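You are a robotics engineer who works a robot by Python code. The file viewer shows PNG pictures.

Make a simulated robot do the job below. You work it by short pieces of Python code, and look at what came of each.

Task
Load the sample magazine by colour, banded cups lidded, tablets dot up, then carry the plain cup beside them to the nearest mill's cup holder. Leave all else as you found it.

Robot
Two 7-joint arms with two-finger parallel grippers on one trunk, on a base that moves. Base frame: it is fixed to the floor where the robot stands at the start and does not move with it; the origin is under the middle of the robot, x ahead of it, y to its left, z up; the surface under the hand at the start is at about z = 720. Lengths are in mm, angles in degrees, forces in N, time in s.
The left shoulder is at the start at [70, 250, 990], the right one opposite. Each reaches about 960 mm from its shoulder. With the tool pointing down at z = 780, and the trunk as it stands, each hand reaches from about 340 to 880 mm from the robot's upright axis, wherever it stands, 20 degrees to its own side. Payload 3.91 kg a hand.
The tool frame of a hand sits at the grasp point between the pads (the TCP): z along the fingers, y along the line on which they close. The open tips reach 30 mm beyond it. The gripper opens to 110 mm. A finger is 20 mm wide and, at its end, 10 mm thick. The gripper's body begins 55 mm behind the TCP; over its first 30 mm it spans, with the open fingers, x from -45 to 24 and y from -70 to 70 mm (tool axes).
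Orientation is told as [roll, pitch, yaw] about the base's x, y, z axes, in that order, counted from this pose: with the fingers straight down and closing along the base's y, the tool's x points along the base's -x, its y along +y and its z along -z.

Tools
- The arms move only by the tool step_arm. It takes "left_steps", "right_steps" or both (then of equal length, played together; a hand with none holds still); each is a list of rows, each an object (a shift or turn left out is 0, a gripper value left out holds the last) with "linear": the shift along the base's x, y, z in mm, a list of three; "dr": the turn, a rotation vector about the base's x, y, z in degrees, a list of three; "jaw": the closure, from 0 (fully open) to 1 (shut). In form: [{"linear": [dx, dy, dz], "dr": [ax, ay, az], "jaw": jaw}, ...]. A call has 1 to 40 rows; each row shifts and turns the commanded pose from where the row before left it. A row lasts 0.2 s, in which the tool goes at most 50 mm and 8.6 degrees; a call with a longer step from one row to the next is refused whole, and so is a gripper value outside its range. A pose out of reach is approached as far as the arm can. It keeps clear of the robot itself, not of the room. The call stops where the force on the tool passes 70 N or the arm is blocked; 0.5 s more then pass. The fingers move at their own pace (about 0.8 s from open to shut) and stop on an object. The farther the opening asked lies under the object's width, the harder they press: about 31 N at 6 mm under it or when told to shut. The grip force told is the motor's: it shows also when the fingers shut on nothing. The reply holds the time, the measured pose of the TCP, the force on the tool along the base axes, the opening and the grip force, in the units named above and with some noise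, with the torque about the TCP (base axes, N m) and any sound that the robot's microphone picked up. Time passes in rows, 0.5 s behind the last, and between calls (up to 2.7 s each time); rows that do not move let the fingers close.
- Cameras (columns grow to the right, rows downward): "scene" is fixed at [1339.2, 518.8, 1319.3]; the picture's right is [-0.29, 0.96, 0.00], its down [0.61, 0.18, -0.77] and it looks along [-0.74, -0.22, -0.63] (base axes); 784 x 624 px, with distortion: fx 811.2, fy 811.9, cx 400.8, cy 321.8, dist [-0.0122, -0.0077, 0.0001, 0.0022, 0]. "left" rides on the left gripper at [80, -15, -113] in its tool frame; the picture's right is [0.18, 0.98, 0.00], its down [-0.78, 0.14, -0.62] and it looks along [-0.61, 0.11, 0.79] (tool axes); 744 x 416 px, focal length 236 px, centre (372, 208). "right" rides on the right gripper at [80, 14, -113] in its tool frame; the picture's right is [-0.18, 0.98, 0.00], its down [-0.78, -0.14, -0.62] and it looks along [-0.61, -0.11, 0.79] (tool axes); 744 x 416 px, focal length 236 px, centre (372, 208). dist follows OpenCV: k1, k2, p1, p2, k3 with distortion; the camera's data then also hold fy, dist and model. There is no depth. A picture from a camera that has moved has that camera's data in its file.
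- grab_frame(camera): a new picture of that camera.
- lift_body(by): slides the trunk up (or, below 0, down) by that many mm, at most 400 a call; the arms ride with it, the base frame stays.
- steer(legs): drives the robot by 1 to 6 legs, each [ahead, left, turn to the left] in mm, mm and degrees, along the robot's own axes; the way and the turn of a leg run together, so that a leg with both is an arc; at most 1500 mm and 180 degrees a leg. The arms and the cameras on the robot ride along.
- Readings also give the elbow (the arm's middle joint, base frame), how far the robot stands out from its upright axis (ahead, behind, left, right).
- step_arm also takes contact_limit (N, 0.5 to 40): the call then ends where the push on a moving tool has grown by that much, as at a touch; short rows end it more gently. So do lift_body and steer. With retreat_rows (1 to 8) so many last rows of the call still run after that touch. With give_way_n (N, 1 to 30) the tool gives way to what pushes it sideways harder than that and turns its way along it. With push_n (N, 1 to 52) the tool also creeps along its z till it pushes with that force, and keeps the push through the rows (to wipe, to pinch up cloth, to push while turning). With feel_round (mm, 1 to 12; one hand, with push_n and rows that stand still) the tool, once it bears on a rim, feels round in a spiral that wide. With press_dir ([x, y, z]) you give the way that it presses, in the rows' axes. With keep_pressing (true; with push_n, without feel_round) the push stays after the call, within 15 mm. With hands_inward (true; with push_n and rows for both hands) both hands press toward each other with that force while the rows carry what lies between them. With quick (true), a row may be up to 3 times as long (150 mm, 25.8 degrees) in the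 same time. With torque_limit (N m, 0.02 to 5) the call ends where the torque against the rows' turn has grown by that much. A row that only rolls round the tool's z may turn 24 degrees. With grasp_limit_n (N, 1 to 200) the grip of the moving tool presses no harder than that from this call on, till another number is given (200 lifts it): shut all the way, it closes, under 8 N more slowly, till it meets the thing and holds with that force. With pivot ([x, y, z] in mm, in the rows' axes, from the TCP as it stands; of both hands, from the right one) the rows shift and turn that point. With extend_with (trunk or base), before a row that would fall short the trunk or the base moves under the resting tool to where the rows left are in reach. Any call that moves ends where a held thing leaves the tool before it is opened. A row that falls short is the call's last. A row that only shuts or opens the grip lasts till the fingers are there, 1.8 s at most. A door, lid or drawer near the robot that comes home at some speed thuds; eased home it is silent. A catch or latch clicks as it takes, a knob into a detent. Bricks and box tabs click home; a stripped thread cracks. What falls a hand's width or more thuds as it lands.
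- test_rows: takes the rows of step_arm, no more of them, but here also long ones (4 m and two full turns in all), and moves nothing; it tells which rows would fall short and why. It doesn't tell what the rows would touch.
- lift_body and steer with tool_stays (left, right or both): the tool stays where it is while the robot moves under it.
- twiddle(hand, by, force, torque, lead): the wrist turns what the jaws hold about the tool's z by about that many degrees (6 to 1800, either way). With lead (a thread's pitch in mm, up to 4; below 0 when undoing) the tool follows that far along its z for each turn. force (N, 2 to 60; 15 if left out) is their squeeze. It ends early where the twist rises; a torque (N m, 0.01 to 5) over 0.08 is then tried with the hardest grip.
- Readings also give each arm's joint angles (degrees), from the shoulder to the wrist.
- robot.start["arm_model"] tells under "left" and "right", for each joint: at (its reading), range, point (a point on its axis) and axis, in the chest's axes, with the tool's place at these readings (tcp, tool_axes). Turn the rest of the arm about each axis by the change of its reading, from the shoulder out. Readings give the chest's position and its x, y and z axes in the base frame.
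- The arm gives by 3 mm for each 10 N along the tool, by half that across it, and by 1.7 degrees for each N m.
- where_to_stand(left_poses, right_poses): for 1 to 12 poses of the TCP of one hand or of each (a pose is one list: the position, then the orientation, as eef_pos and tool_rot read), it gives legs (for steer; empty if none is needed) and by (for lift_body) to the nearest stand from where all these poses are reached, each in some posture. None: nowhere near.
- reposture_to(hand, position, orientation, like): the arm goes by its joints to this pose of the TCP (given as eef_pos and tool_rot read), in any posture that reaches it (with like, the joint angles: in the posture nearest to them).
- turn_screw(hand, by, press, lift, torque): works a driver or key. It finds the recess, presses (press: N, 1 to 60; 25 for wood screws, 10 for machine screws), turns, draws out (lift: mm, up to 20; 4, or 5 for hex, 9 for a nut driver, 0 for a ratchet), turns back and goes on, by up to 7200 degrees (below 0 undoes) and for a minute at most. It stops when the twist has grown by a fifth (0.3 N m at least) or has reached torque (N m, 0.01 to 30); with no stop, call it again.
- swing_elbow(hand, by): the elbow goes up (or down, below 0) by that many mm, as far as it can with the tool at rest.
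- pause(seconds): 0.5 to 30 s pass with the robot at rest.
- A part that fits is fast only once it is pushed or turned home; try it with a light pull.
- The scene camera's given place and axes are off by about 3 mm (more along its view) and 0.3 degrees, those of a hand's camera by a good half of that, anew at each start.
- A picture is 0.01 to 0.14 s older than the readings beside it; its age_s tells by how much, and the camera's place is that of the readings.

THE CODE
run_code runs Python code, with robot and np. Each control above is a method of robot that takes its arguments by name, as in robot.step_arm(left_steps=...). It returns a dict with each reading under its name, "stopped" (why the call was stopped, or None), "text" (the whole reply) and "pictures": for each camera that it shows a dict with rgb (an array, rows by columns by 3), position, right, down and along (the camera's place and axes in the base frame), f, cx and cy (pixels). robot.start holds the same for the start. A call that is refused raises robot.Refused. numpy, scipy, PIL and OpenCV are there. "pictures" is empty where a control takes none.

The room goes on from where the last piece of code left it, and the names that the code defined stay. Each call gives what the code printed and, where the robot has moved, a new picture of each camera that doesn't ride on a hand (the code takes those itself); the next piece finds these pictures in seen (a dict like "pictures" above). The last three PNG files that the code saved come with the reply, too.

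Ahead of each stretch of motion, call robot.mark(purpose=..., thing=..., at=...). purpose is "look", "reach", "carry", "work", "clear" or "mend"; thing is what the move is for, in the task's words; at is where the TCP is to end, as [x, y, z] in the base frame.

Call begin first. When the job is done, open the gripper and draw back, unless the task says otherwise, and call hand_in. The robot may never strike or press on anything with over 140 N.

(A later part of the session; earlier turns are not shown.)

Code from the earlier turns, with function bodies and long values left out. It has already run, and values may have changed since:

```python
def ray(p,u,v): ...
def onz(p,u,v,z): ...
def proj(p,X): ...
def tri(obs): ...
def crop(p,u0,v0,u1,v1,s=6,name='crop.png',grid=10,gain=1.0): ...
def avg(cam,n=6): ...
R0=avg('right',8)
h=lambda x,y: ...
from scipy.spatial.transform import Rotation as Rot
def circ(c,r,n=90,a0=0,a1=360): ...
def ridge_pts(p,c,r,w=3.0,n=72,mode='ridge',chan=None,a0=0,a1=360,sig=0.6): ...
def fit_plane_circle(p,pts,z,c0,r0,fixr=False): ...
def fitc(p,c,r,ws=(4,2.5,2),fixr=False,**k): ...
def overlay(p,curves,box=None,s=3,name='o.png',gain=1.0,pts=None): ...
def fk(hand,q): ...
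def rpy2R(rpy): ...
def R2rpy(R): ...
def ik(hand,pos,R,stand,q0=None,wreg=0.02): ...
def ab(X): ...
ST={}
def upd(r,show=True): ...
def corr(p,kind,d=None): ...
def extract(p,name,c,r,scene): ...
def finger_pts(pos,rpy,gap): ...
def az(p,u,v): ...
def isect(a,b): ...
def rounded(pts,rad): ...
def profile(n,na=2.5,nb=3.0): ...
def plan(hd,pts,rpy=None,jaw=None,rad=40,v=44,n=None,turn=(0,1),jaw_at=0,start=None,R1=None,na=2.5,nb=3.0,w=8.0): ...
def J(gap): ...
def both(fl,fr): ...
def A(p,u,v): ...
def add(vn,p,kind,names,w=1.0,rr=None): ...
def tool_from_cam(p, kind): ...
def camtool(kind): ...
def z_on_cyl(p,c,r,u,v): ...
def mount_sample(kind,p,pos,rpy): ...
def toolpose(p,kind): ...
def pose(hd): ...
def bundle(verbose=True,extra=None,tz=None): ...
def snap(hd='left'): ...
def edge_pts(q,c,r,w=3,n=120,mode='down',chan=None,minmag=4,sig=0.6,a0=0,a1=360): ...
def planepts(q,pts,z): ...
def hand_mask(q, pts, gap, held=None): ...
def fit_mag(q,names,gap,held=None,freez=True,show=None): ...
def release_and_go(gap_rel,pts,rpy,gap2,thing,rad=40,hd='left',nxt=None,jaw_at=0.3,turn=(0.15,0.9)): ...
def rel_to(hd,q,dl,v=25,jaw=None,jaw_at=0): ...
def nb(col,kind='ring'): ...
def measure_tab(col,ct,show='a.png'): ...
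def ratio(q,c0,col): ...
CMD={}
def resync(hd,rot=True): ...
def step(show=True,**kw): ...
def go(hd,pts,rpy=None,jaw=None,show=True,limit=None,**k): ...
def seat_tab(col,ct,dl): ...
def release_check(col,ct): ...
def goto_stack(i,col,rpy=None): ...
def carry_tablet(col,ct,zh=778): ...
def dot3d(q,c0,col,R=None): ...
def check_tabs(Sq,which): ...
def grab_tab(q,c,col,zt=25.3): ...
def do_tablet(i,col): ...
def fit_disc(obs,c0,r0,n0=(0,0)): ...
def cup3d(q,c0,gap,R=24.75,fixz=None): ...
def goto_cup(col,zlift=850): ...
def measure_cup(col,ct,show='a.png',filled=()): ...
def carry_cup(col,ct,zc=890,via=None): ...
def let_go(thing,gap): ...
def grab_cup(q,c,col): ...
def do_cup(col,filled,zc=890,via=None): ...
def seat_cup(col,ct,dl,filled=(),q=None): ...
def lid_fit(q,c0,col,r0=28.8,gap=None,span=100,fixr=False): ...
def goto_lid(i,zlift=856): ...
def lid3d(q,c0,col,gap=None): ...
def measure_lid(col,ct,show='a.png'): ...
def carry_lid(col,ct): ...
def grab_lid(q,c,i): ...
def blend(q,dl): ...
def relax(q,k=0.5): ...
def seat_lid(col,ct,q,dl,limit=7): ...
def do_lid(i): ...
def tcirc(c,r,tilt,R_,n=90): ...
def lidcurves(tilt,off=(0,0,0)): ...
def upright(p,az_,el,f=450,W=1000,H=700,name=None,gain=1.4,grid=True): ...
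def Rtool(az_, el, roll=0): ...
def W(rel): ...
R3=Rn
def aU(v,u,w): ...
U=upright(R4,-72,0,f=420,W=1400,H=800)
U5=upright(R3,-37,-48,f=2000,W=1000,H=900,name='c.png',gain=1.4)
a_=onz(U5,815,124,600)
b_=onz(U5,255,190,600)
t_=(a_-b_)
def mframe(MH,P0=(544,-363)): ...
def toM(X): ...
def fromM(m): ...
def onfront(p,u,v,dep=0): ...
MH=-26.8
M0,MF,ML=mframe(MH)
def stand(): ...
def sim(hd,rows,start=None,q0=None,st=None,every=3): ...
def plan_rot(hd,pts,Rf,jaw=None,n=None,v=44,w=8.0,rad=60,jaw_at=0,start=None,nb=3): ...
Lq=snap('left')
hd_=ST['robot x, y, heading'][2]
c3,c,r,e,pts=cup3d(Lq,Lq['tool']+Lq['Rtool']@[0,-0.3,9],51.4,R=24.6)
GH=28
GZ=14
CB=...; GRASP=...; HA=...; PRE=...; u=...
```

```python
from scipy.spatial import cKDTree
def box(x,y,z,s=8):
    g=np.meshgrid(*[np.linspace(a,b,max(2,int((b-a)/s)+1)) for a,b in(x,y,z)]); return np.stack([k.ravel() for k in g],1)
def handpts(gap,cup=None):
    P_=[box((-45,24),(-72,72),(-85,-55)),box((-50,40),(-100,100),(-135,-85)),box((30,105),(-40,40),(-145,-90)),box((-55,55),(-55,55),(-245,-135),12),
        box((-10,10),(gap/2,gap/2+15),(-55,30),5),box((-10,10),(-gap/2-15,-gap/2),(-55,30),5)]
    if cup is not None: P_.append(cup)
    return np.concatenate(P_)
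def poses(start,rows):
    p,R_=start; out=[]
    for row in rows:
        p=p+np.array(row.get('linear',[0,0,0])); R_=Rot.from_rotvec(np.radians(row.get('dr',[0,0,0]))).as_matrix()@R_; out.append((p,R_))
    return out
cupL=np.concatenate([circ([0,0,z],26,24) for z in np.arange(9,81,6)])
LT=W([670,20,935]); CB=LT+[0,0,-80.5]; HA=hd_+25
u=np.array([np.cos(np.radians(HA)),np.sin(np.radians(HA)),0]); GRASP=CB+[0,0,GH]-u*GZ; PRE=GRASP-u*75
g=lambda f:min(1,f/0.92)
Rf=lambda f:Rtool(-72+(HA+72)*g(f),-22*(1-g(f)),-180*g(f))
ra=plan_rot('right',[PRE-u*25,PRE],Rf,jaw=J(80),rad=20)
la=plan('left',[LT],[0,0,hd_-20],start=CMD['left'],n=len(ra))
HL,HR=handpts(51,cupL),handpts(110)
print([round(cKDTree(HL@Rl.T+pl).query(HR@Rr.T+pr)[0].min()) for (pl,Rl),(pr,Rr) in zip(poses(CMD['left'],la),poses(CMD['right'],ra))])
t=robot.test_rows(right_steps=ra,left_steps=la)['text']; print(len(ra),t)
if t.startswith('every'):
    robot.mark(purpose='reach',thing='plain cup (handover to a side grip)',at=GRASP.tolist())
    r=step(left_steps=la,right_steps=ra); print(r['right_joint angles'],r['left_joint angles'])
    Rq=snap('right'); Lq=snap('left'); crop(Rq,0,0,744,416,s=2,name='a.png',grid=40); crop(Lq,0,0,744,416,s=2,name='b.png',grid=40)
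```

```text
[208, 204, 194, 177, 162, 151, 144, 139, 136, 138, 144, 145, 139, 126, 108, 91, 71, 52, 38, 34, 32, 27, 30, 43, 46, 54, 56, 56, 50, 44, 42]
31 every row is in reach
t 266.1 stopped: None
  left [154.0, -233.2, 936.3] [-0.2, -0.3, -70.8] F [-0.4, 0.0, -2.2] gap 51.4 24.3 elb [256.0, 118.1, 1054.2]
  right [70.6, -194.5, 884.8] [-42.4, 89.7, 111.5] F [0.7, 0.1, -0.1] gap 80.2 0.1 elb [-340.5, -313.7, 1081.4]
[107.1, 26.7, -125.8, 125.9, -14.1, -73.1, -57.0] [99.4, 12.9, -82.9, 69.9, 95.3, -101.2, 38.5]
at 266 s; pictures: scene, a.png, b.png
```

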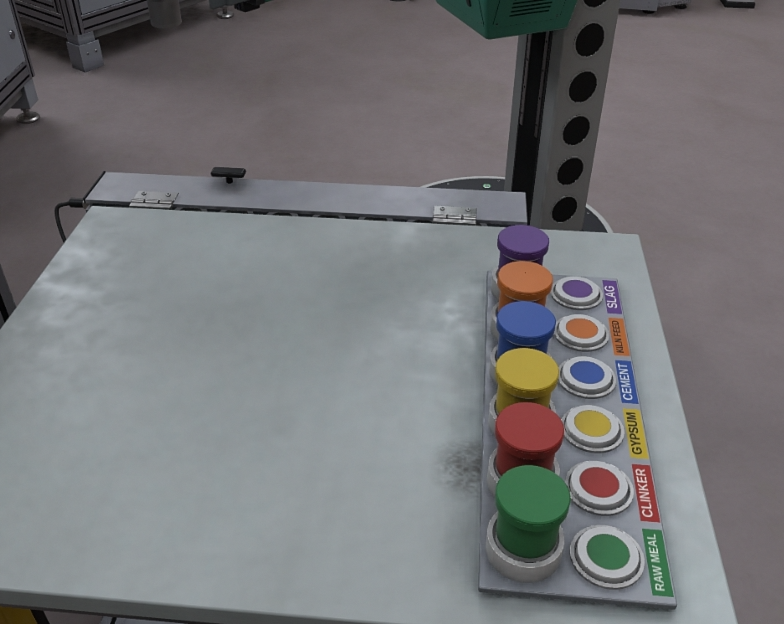

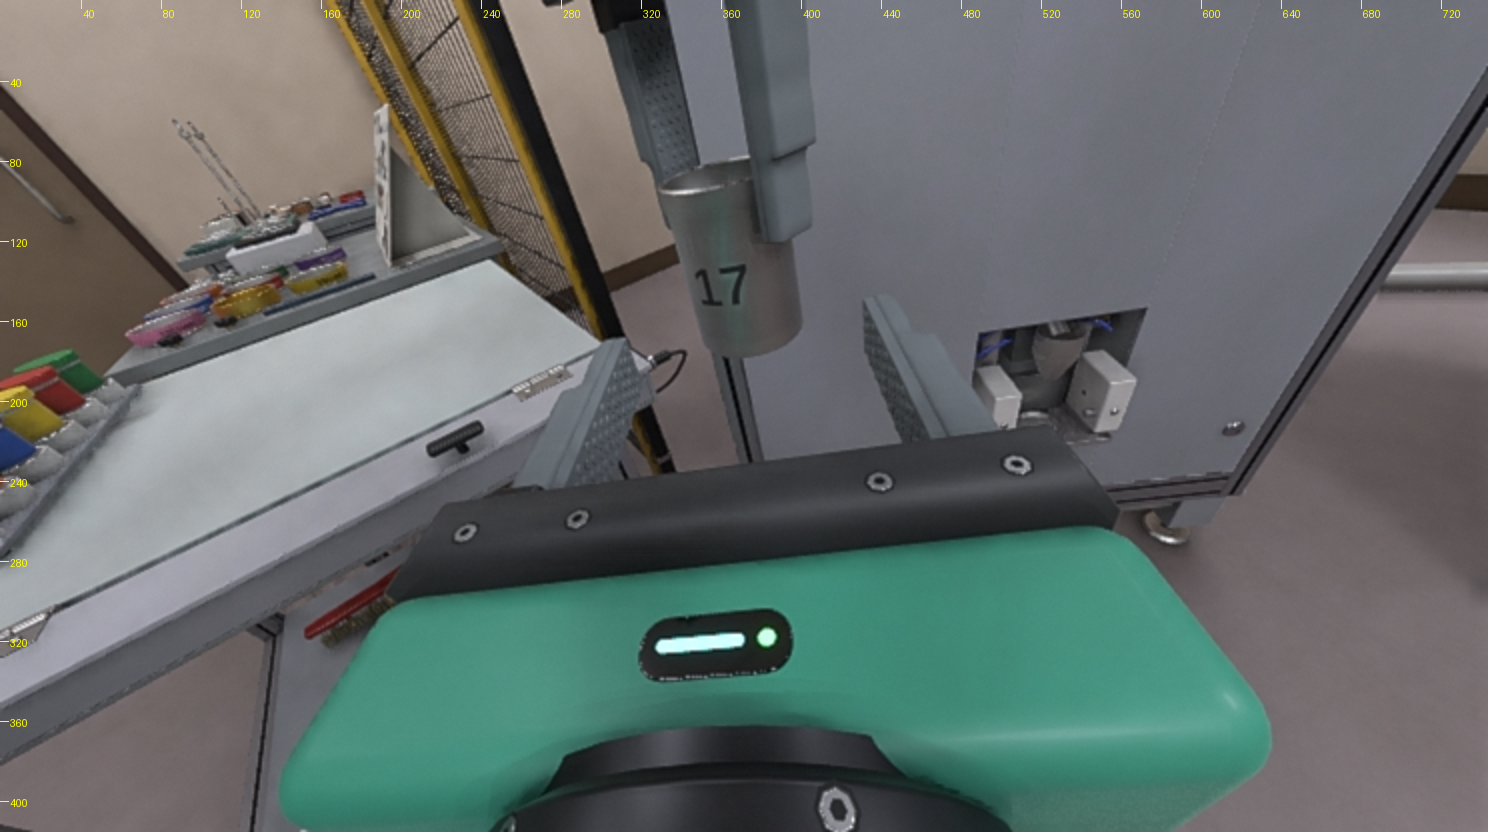

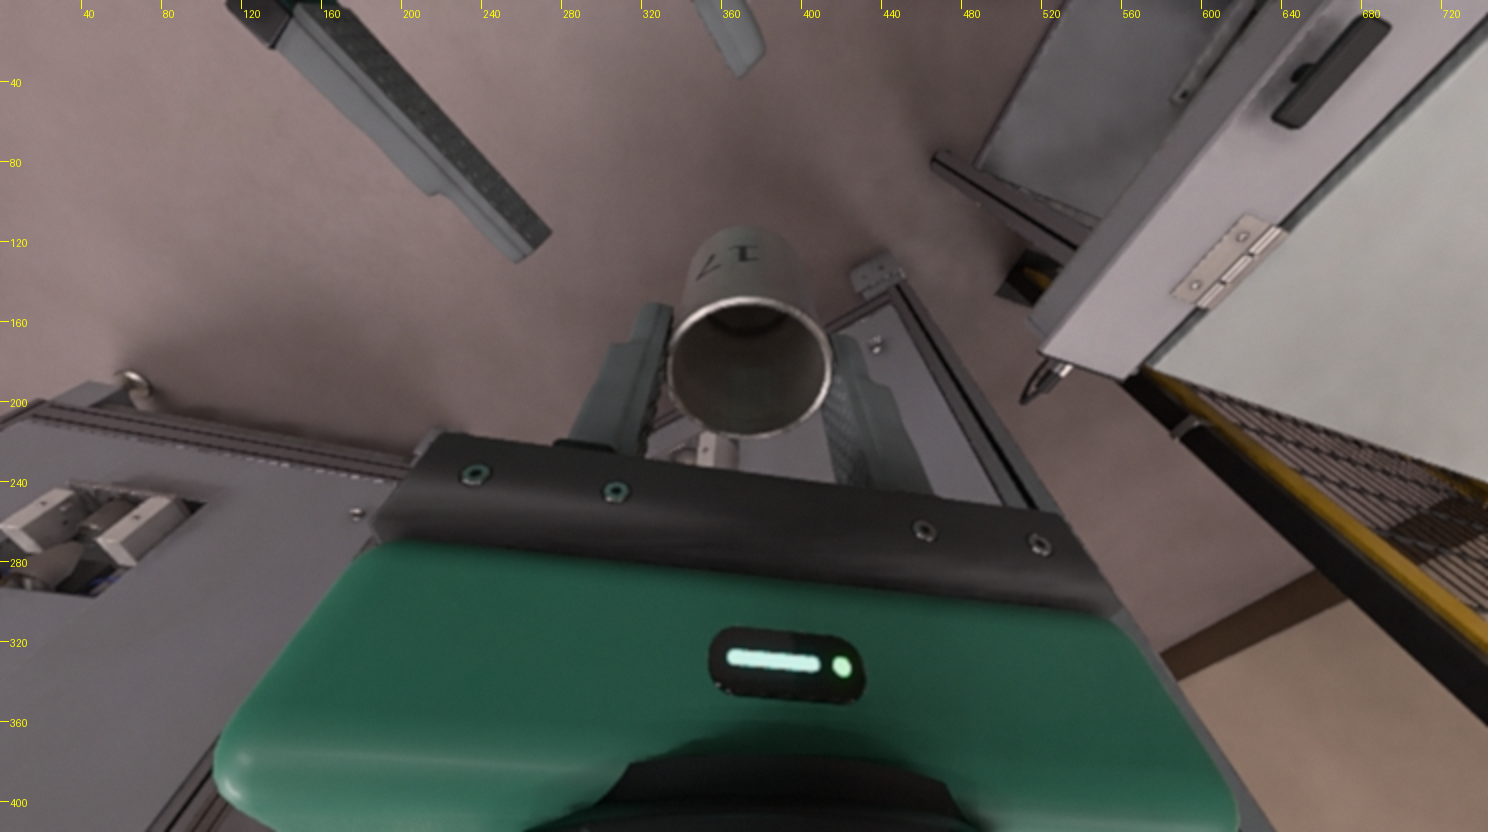

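```python
R5=Rq; L5=Lq
TL_=lambda X:np.array(X,float)@Lq['Rtool'].T+Lq['tool']
cupc=[TL_(circ([0.5,-0.3,9],25.3)),TL_(circ([0.5,-0.3,80.3],23.5))]
overlay(Rq,cupc+[finger_pts(Rq['tool'],R2rpy(Rq['Rtool']),80.2)],box=(280,40,480,220),s=6,name='a.png',gain=1.3)
overlay(Lq,[finger_pts(Rq['tool'],R2rpy(Rq['Rtool']),80.2)],box=(200,0,440,230),s=4,name='b.png',gain=1.3)
print('cup bottom in right tool',Rq['Rtool'].T@(TL_([0.5,-0.3,80.3])-Rq['tool']),'axis',Rq['Rtool'].T@Lq['Rtool'][:,2],'right axes',Rq['Rtool'].round(3))
N0=fromM([0,-461,450]); d_=N0-Rq['position']
U6=upright(Rq,np.degrees(np.arctan2(d_[1],d_[0])),np.degrees(np.arcsin(d_[2]/np.linalg.norm(d_))),f=2400,W=1000,H=900,name='c.png',gain=1.4)
```

```text
cup bottom in right tool [-28.22352116  -1.56271022  93.10713825] axis [-0.99997472  0.0068456   0.00192536] right axes [[-0.001 -0.438  0.899]
 [-0.003 -0.899 -0.438]
 [ 1.    -0.003 -0.   ]]
at 266 s; pictures: a.png, b.png, c.png
```

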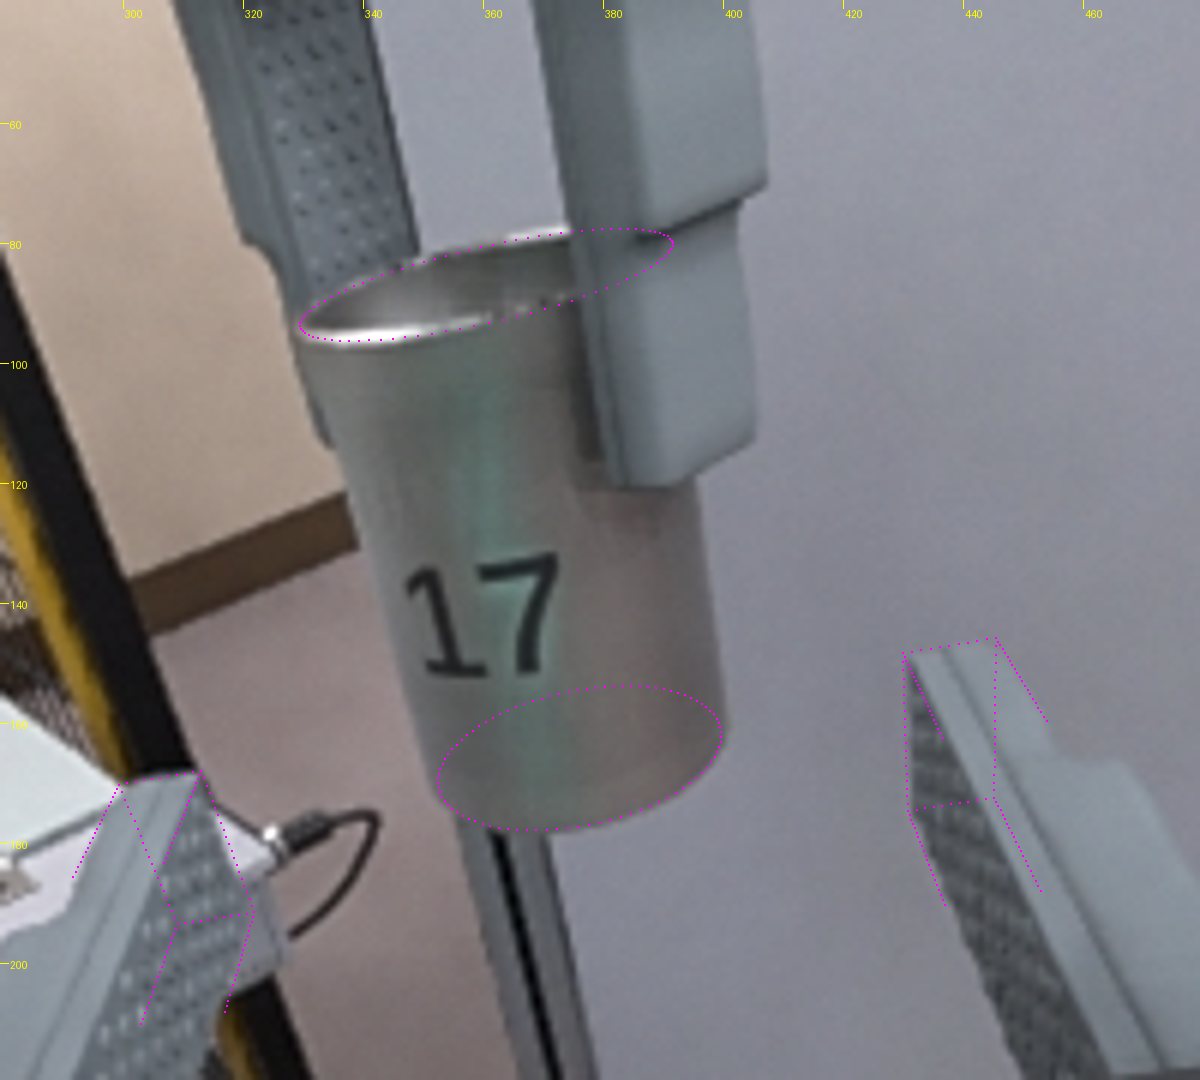

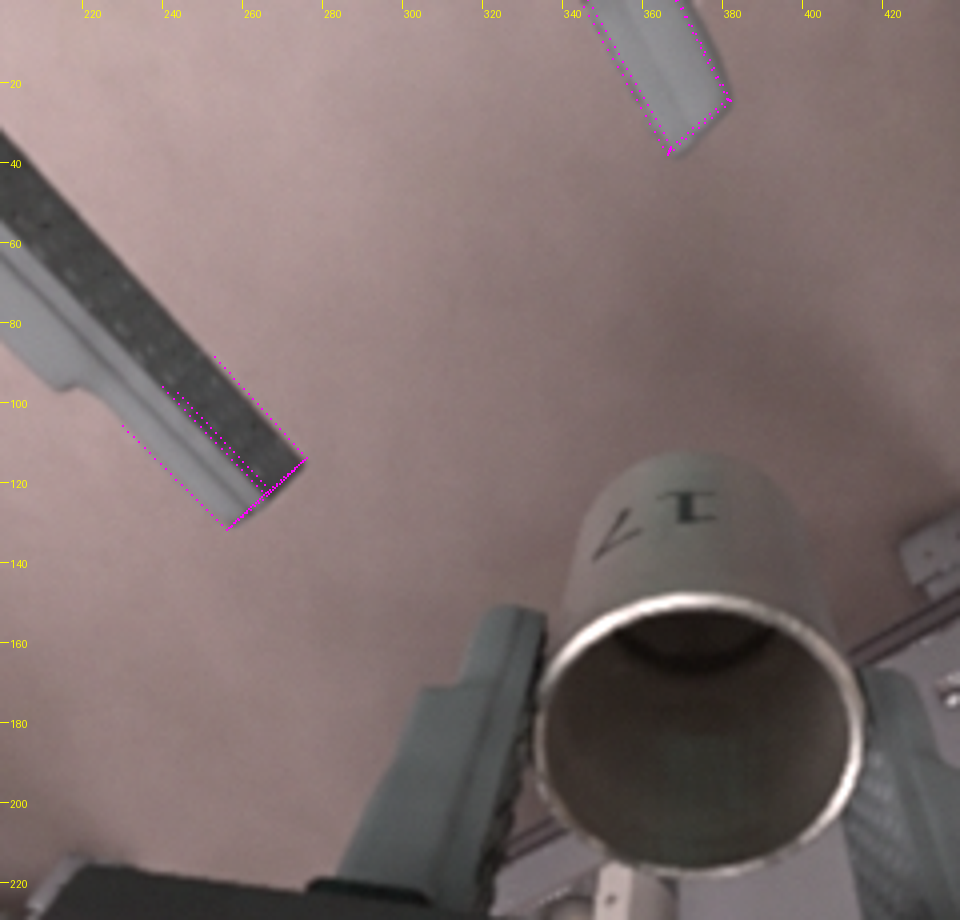

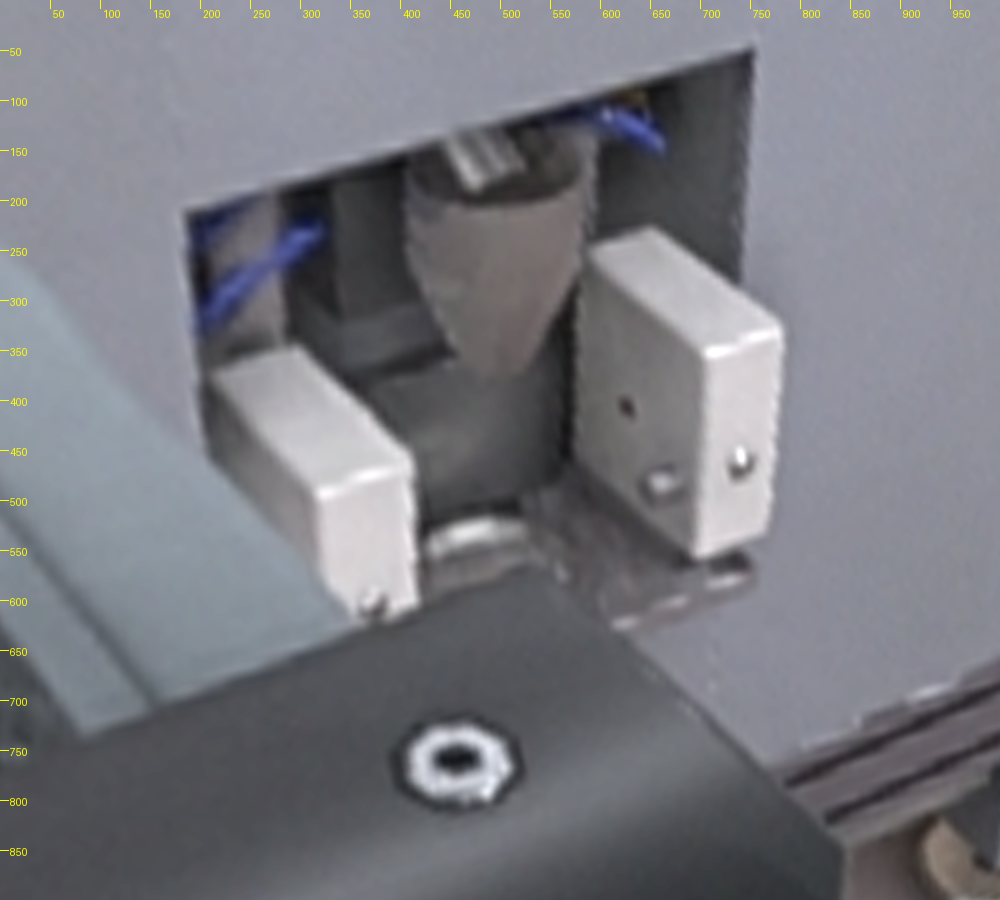

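```python
FT={'TL':((255,190),(184,212)),'TR':((815,124),(755,46)),'L.TFL':((316,428),(316,490)),'L.TFR':((410,416),(412,463)),'L.TBL':((299,290),(215,375)),'L.TBR':((383,280),(295,346)),
'R.TFL':((696,378),(703,352)),'R.TFR':((782,368),(783,328)),'R.TBL':((656,242),(588,252)),'R.TBR':((731,236),(655,228)),'R.BFL':((686,523),(693,560)),'R.BFR':((762,516),(768,535)),
'Lscrew':((374,511),(372,604)),'Rscrew':((732,461),(741,462)),'tray':((752,540),(755,572)),'tip':((535,348),(500,378)),'knob':((668,460),(662,483)),'hole':((665,384),(627,406)),'seat back':((530,425),(470,518))}
for k,(a,b) in FT.items():
    X,res=tri([(U5,*a),(U6,*b)]); print(k,toM(X).round(),np.round(res[0],1))
```

```text
TL [   7. -347.  581.] 1.2
TR [   4. -572.  583.] 0.7
L.TFL [ -51. -359.  503.] 0.4
L.TFR [ -45. -398.  496.] 0.1
L.TBL [  29. -362.  503.] 0.6
L.TBR [  37. -398.  496.] 0.7
R.TFL [ -48. -516.  500.] 0.7
R.TFR [ -45. -554.  496.] 0.5
R.TBL [  31. -519.  502.] 1.1
R.TBR [  34. -553.  499.] 0.4
R.BFL [ -46. -519.  404.] 0.8
R.BFR [ -46. -555.  402.] 0.8
Lscrew [ -48. -380.  444.] 0.7
Rscrew [ -49. -536.  445.] 0.5
tray [ -43. -552.  382.] 1.2
tip [  -7. -457.  487.] 0.4
knob [ -34. -512.  436.] 1.1
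hole [  -3. -517.  450.] 1.0
seat back [  25. -462.  403.] 0.6
at 266 s; pictures: none, as the robot has not moved
```

```python
cb=Rq['Rtool'].T@(TL_([0.5,-0.3,80.3])-Rq['tool'])
dl=Rq['Rtool']@(cb-[-25,0,14])
go('right',[CMD['right'][0]+dl*[0.5,0.5,1],CMD['right'][0]+dl],None,J(66),v=22,jaw_at=0.7,rad=10)
Rq=snap('right'); Lq=snap('left')
cb=Rq['Rtool'].T@(TL_([0.5,-0.3,80.3])-Rq['tool']); print('cup bottom in right tool',cb)
overlay(Rq,[TL_(circ([0.5,-0.3,9],25.3)),TL_(circ([0.5,-0.3,80.3],23.5))],box=(260,40,480,260),s=5,name='a.png',gain=1.3)
overlay(Lq,[finger_pts(Rq['tool'],R2rpy(Rq['Rtool']),66)],box=(260,40,480,260),s=4,name='b.png',gain=1.3)
```

```text
t 268.0 stopped: None
  left [154.8, -234.5, 936.3] [-0.2, -0.3, -70.8] F [-0.6, 0.4, -2.4] gap 51.4 24.6 elb [253.0, 119.8, 1050.6]
  right [144.5, -228.5, 879.9] [-48.2, 89.7, 105.7] F [0.5, 0.0, -0.9] gap 65.8 0.2 elb [-300.6, -302.7, 1071.8]
cup bottom in right tool [-24.91942335   2.12454538  12.31681003]
at 268 s; pictures: scene, a.png, b.png
```

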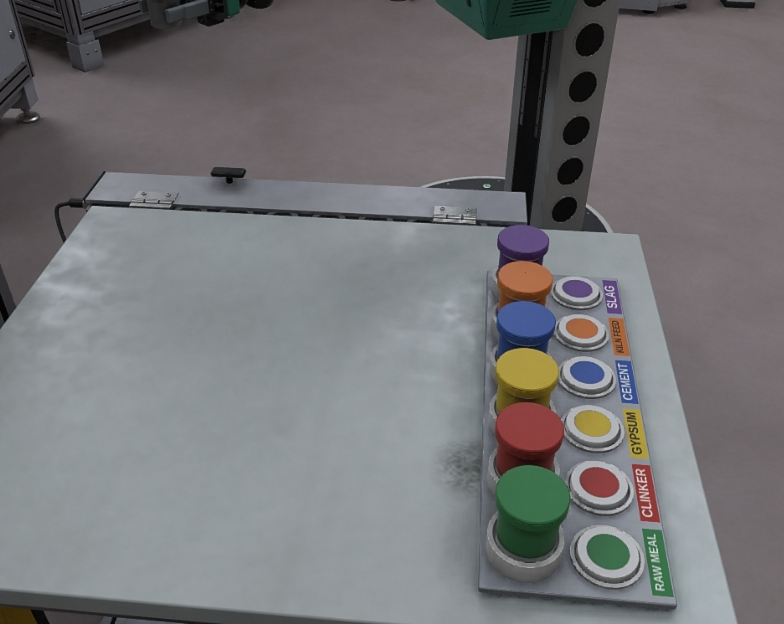

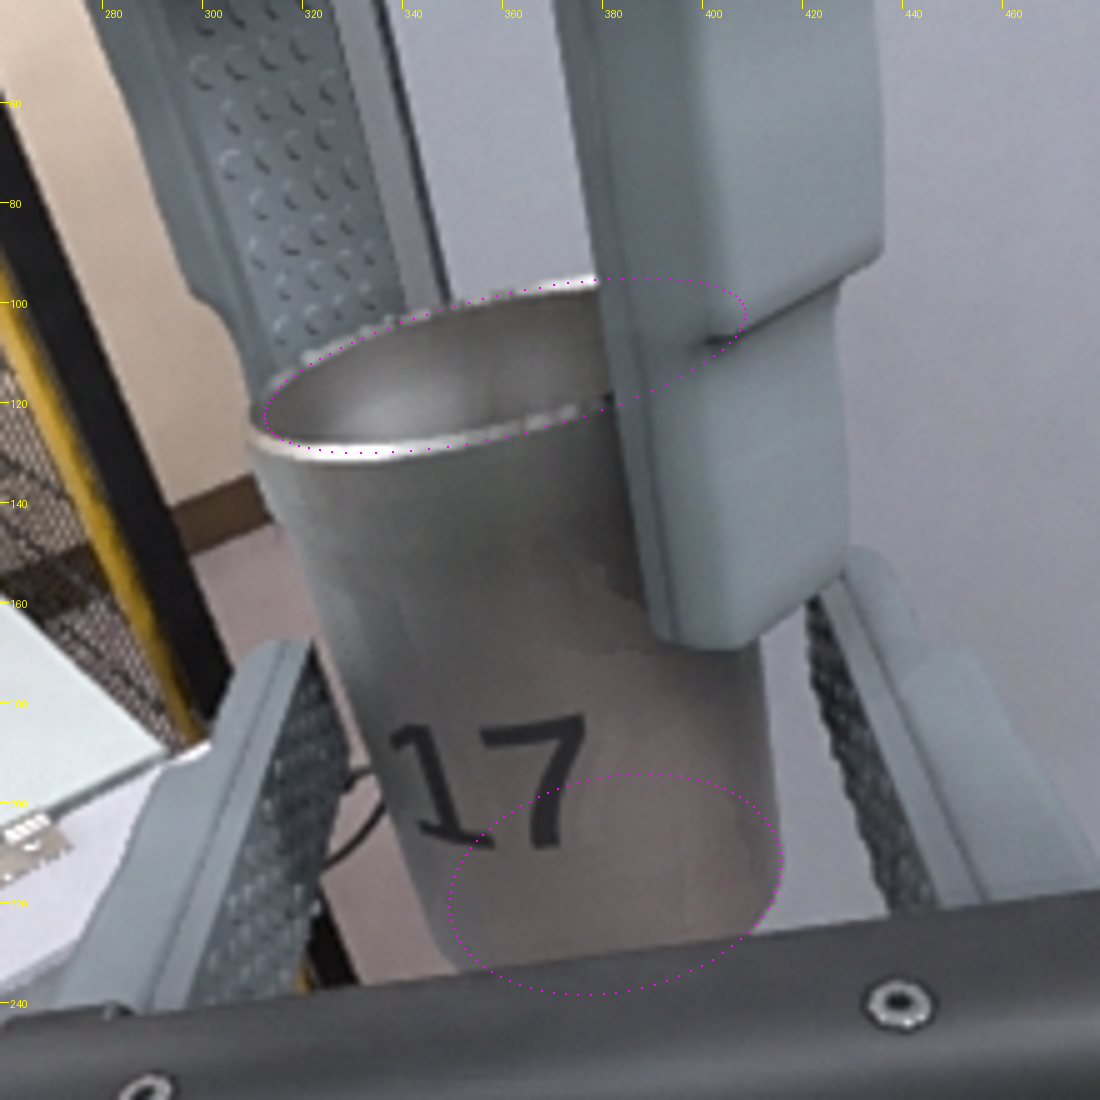

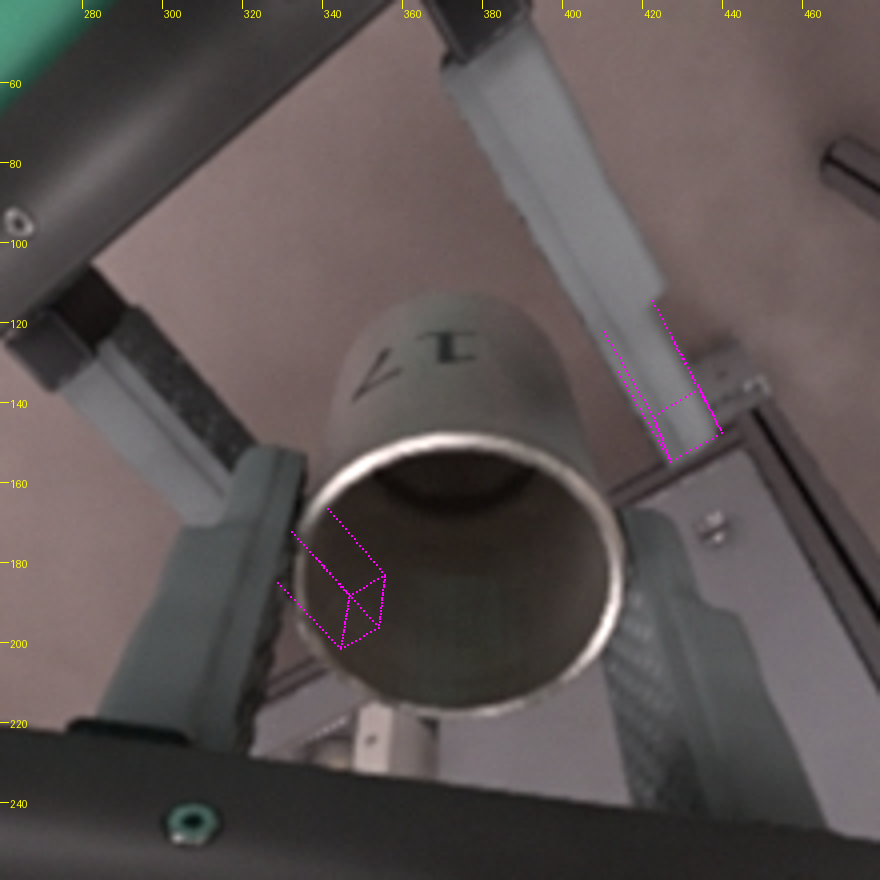

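```python
dl=Rq['Rtool']@[0,1.0,-1.0]
r=step(right_steps=[{'linear':dl.tolist()},{'jaw':J(40)}],grasp_limit_n=28)
print(r['left_torque'],r['right_torque'])
if 47<ST['right_finger_gap']<53 and ST['right_finger_force']>18:
    robot.mark(purpose='clear',thing='plain cup (handed to the right hand)',at=(CMD['left'][0]+[0,0,45]).tolist())
    r=step(left_steps=[{'jaw':J(72)}])
    Rq=snap('right'); Lq=snap('left')
    crop(Rq,260,40,480,260,s=4,name='a.png',gain=1.3); crop(Lq,260,40,480,260,s=4,name='b.png',gain=1.3)
```

```text
t 268.6 stopped: None
  left [154.5, -234.8, 936.3] [-0.2, -0.4, -70.7] F [-0.9, -1.4, -2.3] gap 51.4 24.4 elb [253.0, 119.8, 1050.6]
  right [144.0, -228.2, 880.6] [-38.8, 89.7, 115.1] F [1.1, 1.0, -0.1] gap 48.7 27.5 elb [-307.9, -303.6, 1072.9]
[-0.05, 0.01, 0.04] [-0.04, 0.01, 0.0]
t 269.8 stopped: None
  left [154.0, -234.4, 935.0] [-0.4, -0.3, -70.7] F [0.1, -0.6, 0.2] gap 72.4 0.1 elb [253.1, 122.0, 1053.2]
  right [144.1, -229.9, 879.6] [-41.6, 89.6, 112.3] F [0.6, 0.4, -0.6] gap 48.7 27.9 elb [-307.9, -303.6, 1072.9]
at 270 s; pictures: scene, a.png, b.png
```

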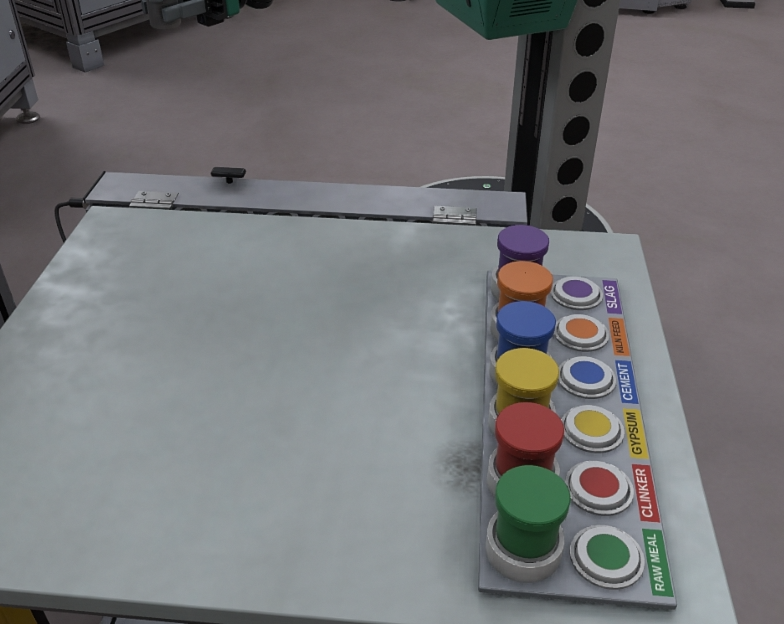

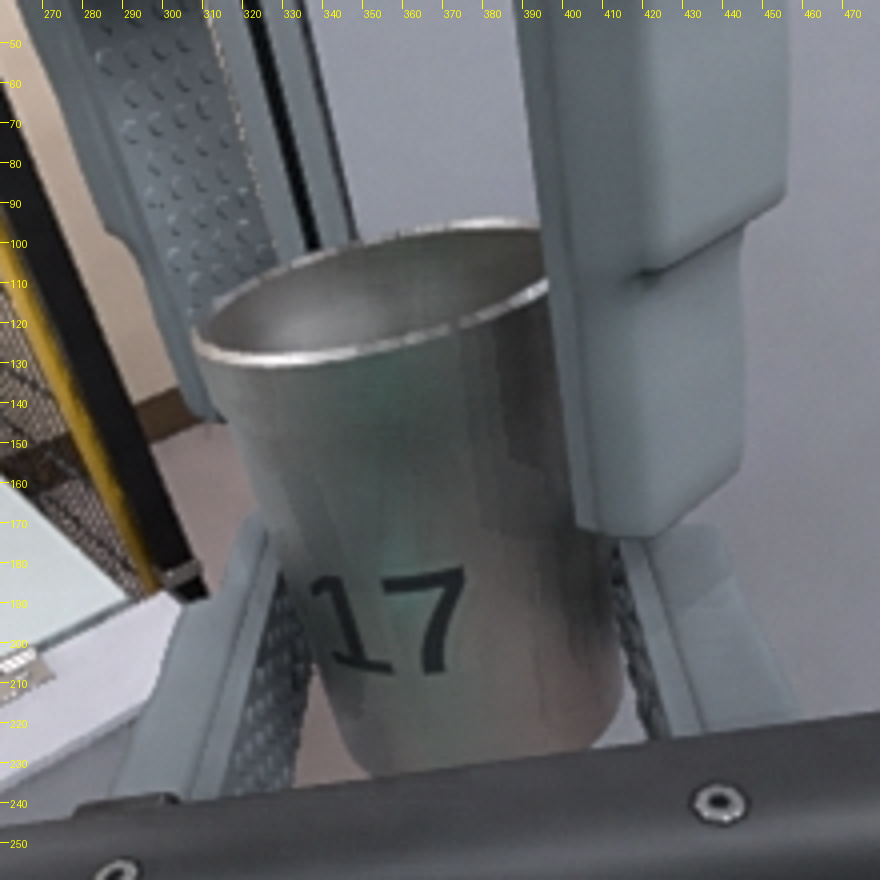

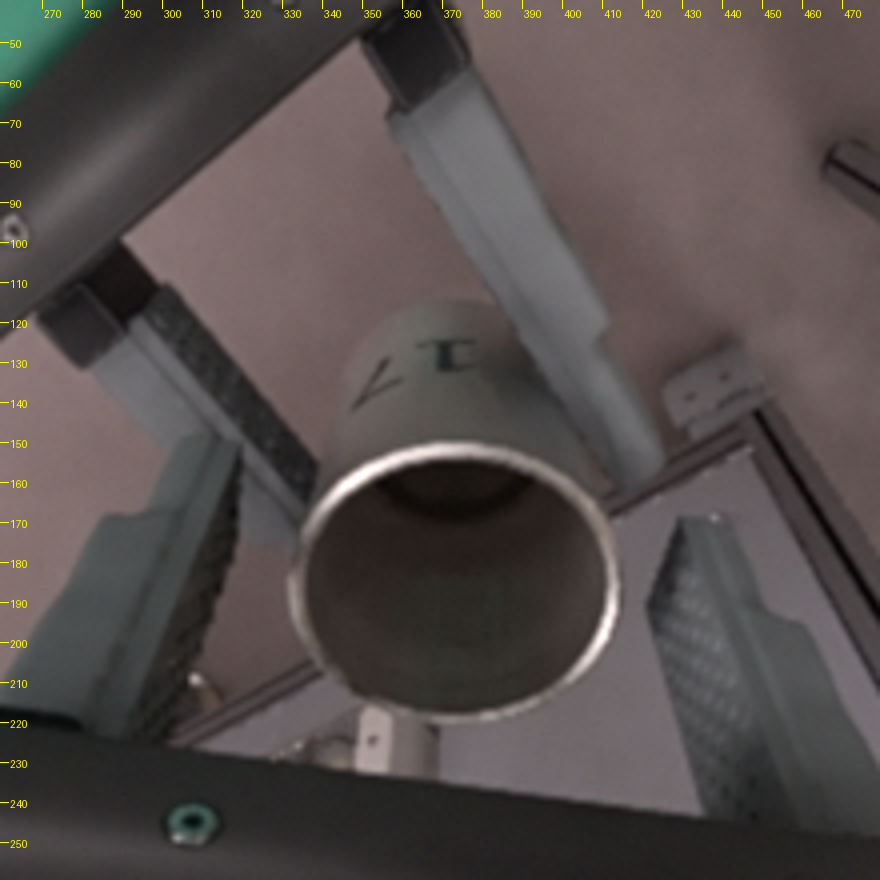

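```python
c3,c,r_,e,pts=cup3d(Lq,Lq['tool']+Lq['Rtool']@[-1,-1,8.5],72,R=24.8)
RIMR=Rq['Rtool'].T@(c3-Rq['tool']); print('rim in right tool',RIMR,r_,Rq['Rtool'].T@(c-Rq['tool']))
hd_=ST['robot x, y, heading'][2]
pl=CMD['left'][0]; pr=CMD['right'][0]
RTt=W([560,-10,790]); LTt=W([470,240,955])
ra=plan_rot('right',[pr+[0,0,-75],RTt],lambda f:Rtool(HA+(hd_-HA)*np.clip((f-0.25)/0.75,0,1),0,180),rad=30,v=24)
n=len(ra); n0=3
la=[{'linear':[0,0,6]}]*n0+plan('left',[LTt],[0,0,hd_-10],start=(pl+[0,0,18],CMD['left'][1]),n=n-n0)
ra+=[{'linear':[0,0,0]}]*(len(la)-len(ra))
cupR=np.concatenate([circ([0,0,0],26,24)[:,[2,0,1]]+[x,0,12] for x in np.arange(-25,47,6)])
HL,HR=handpts(72),handpts(49,cupR)
print([round(cKDTree(HL@Rl.T+pl_).query(HR@Rr.T+pr_)[0].min()) for (pl_,Rl),(pr_,Rr) in zip(poses(CMD['left'],la),poses(CMD['right'],ra))])
t=robot.test_rows(right_steps=ra,left_steps=la)['text']; print(len(ra),len(la),t)
def leg_to(x,y,hd):
    x0,y0,h0=ST['robot x, y, heading']; dth=hd-h0; m=np.radians(h0+dth/2); k=np.sinc(np.radians(dth/2)/np.pi)
    d=np.array([x-x0,y-y0]); return [float((d@[np.cos(m),np.sin(m)])/k),float((d@[-np.sin(m),np.cos(m)])/k),float(dth)]
SP=fromM([-720,-465,0]); leg=leg_to(SP[0],SP[1],MH); print(SP,leg)
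if t.startswith('every'):
    robot.mark(purpose='carry',thing='plain cup',at=fromM([-160,-475,790]).tolist())
    r=step(left_steps=la,right_steps=ra)
    if not r['stopped']:
        r=upd(robot.steer(legs=[leg])); print(r['robot x, y, heading'],r['stands out'],r['right_joint angles'],r['chest position'])
        resync('left'); resync('right')
        print('M: right',toM(CMD['right'][0]).round(),'left',toM(CMD['left'][0]).round(),'elbows',toM(r['right_elbow']).round(),toM(r['left_elbow']).round(),ab(r['left_elbow']))
        R6=snap('right'); L6=snap('left'); crop(R6,0,0,744,416,s=2,name='a.png',grid=40); crop(L6,0,0,744,416,s=2,name='b.png',grid=40)
```

```text
rim in right tool [47.51303644  1.3536418  11.86814943] 24.557113940096652 [48.70475565  0.89034305 11.20175805]
[9, 18, 45, 62, 74, 78, 80, 88, 102, 112, 123, 133, 137]
13 13 every row is in reach
[-308.31984571 -453.42057628    0.        ] [439.3322102088571, -586.5361652484145, 24.2]
t 273.3 stopped: None
  left [198.8, 57.8, 954.5] [-0.1, 0.1, -61.2] F [-0.1, 0.2, -0.8] gap 72.4 0.0 elb [350.0, 384.4, 1051.2]
  right [60.9, -169.9, 793.4] [45.1, 89.5, 174.4] F [-0.3, 0.4, -0.9] gap 48.7 27.5 elb [-246.3, -285.7, 975.9]
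t 277.6 stopped: None
  left [226.0, -447.2, 954.9] [0.0, 0.3, -36.9] F [0.5, 0.0, 0.1] gap 72.4 0.0 elb [229.2, -88.4, 1054.4]
  right [195.1, -709.8, 793.2] [45.6, 89.6, -160.8] F [0.4, 0.4, -0.1] gap 48.7 27.6 elb [-34.0, -945.3, 976.8]
[-303.1, -445.6, -26.6] [594.0, 290.0, 635.0, 401.0] [90.9, 12.9, -122.4, 119.1, -6.6, -107.2, -60.5] [-298.9, -447.1, 980.6]
M: right [-156. -466.  793.] left [-245. -217.  955.] elbows [-253. -780.  977.] [-405.  103. 1054.] [ 207.89696 -130.86792]
at 278 s; pictures: scene, a.png, b.png
```

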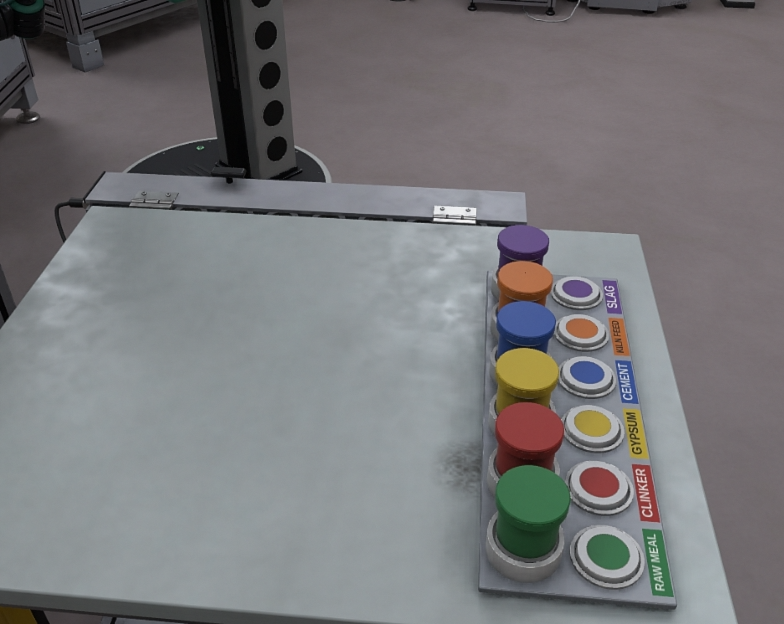

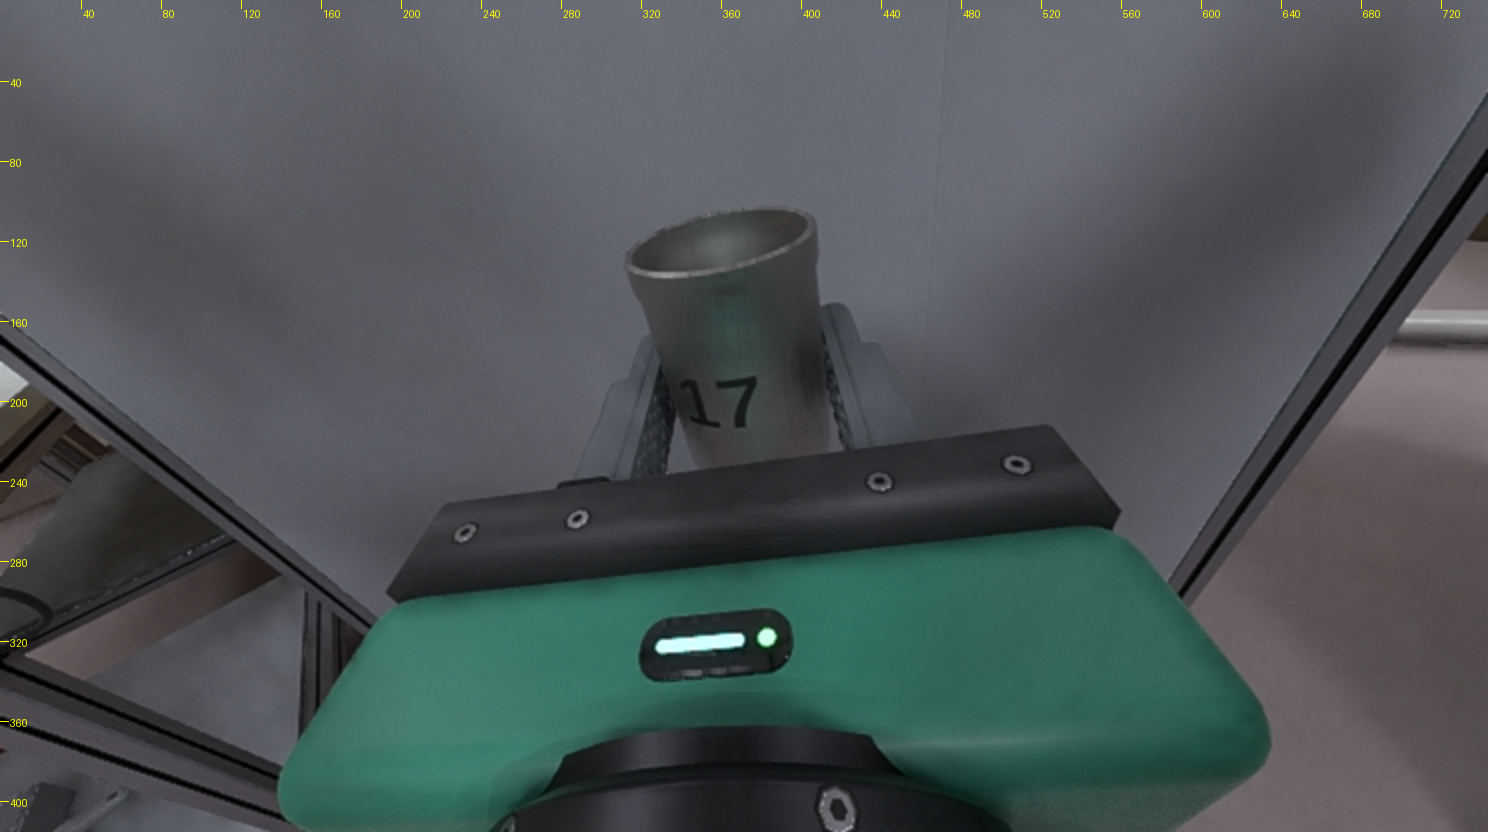

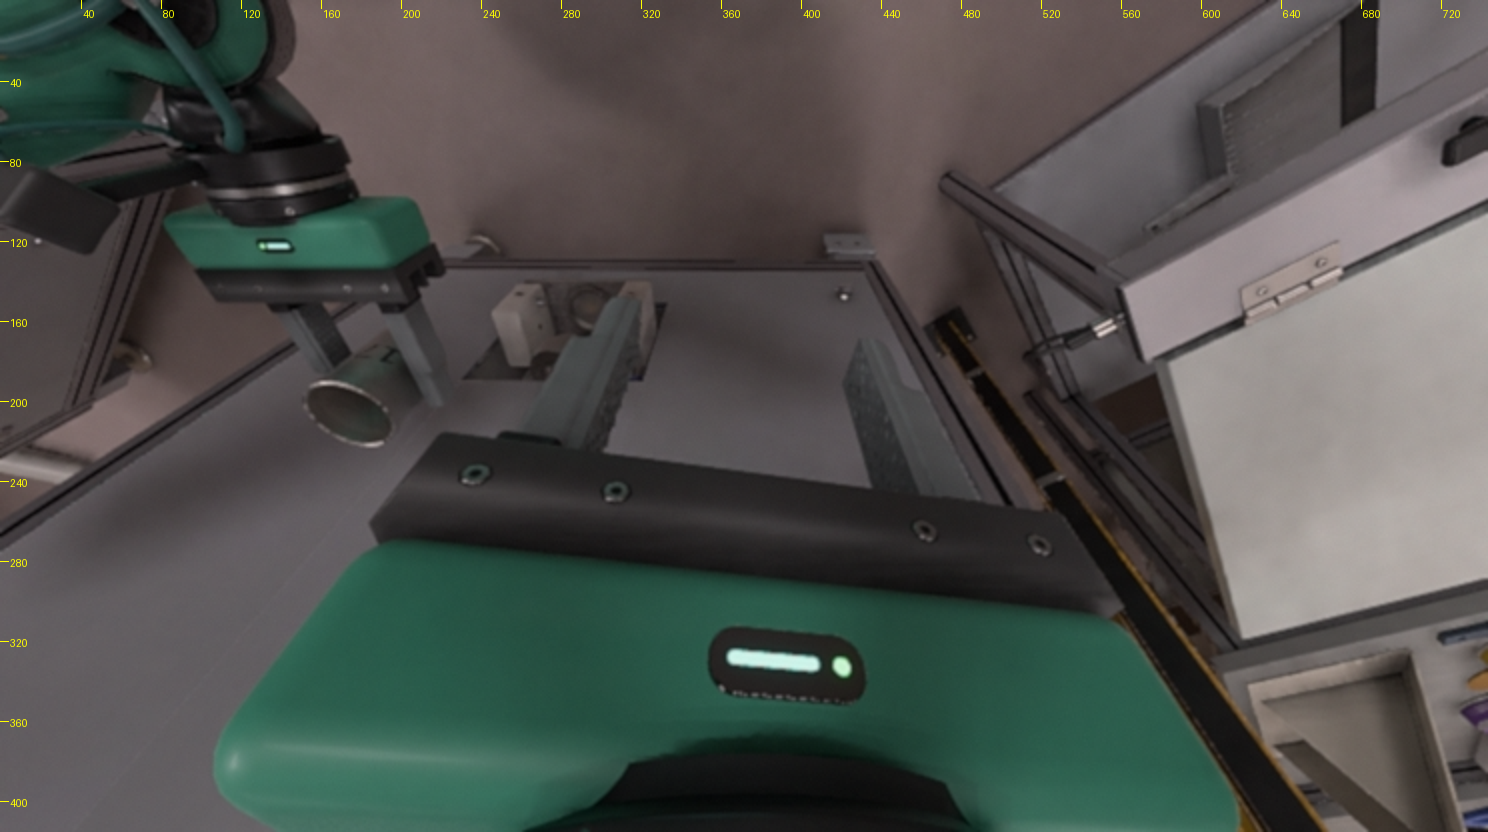

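```python
robot.mark(purpose='carry',thing='plain cup',at=fromM([-156,-466,468]).tolist())
r=upd(robot.lift_body(by=-325)); print(r['right_joint angles'],r['chest position'],r['trunk travel left (down, up)'])
resync('left'); resync('right')
print('M: right',toM(CMD['right'][0]).round(),'left',toM(CMD['left'][0]).round())
R7=snap('right'); L7=snap('left')
def look_at(p,X,f,name,W_=1000,H_=900,gain=1.5):
    d_=np.array(X)-p['position']
    return upright(p,np.degrees(np.arctan2(d_[1],d_[0])),np.degrees(np.arcsin(d_[2]/np.linalg.norm(d_))),f=f,W=W_,H=H_,name=name,gain=gain)
crop(R7,100,0,644,260,s=3,name='a.png',grid=20,gain=1.4)
U7=look_at(L7,fromM([-20,-458,440]),1500,'b.png',gain=1.7)
U6b=look_at(L6,fromM([-20,-458,440]),2400,'c.png',gain=1.9)
```

```text
t 281.9 stopped: None
  left [225.8, -446.0, 630.7] [0.0, 0.2, -36.9] F [-0.2, -0.6, 0.5] gap 72.4 0.1 elb [229.3, -87.7, 727.1]
  right [193.8, -709.7, 467.8] [47.0, 89.5, -159.3] F [-0.1, 0.6, 0.6] gap 48.7 27.3 elb [-34.6, -942.0, 651.8]
[90.8, 13.0, -122.6, 119.0, -6.7, -107.1, -60.4] [-299.7, -446.1, 656.8] [-91.0, 849.0]
M: right [-156. -467.  468.] left [-246. -218.  632.]
at 282 s; pictures: scene, a.png, b.png, c.png
```

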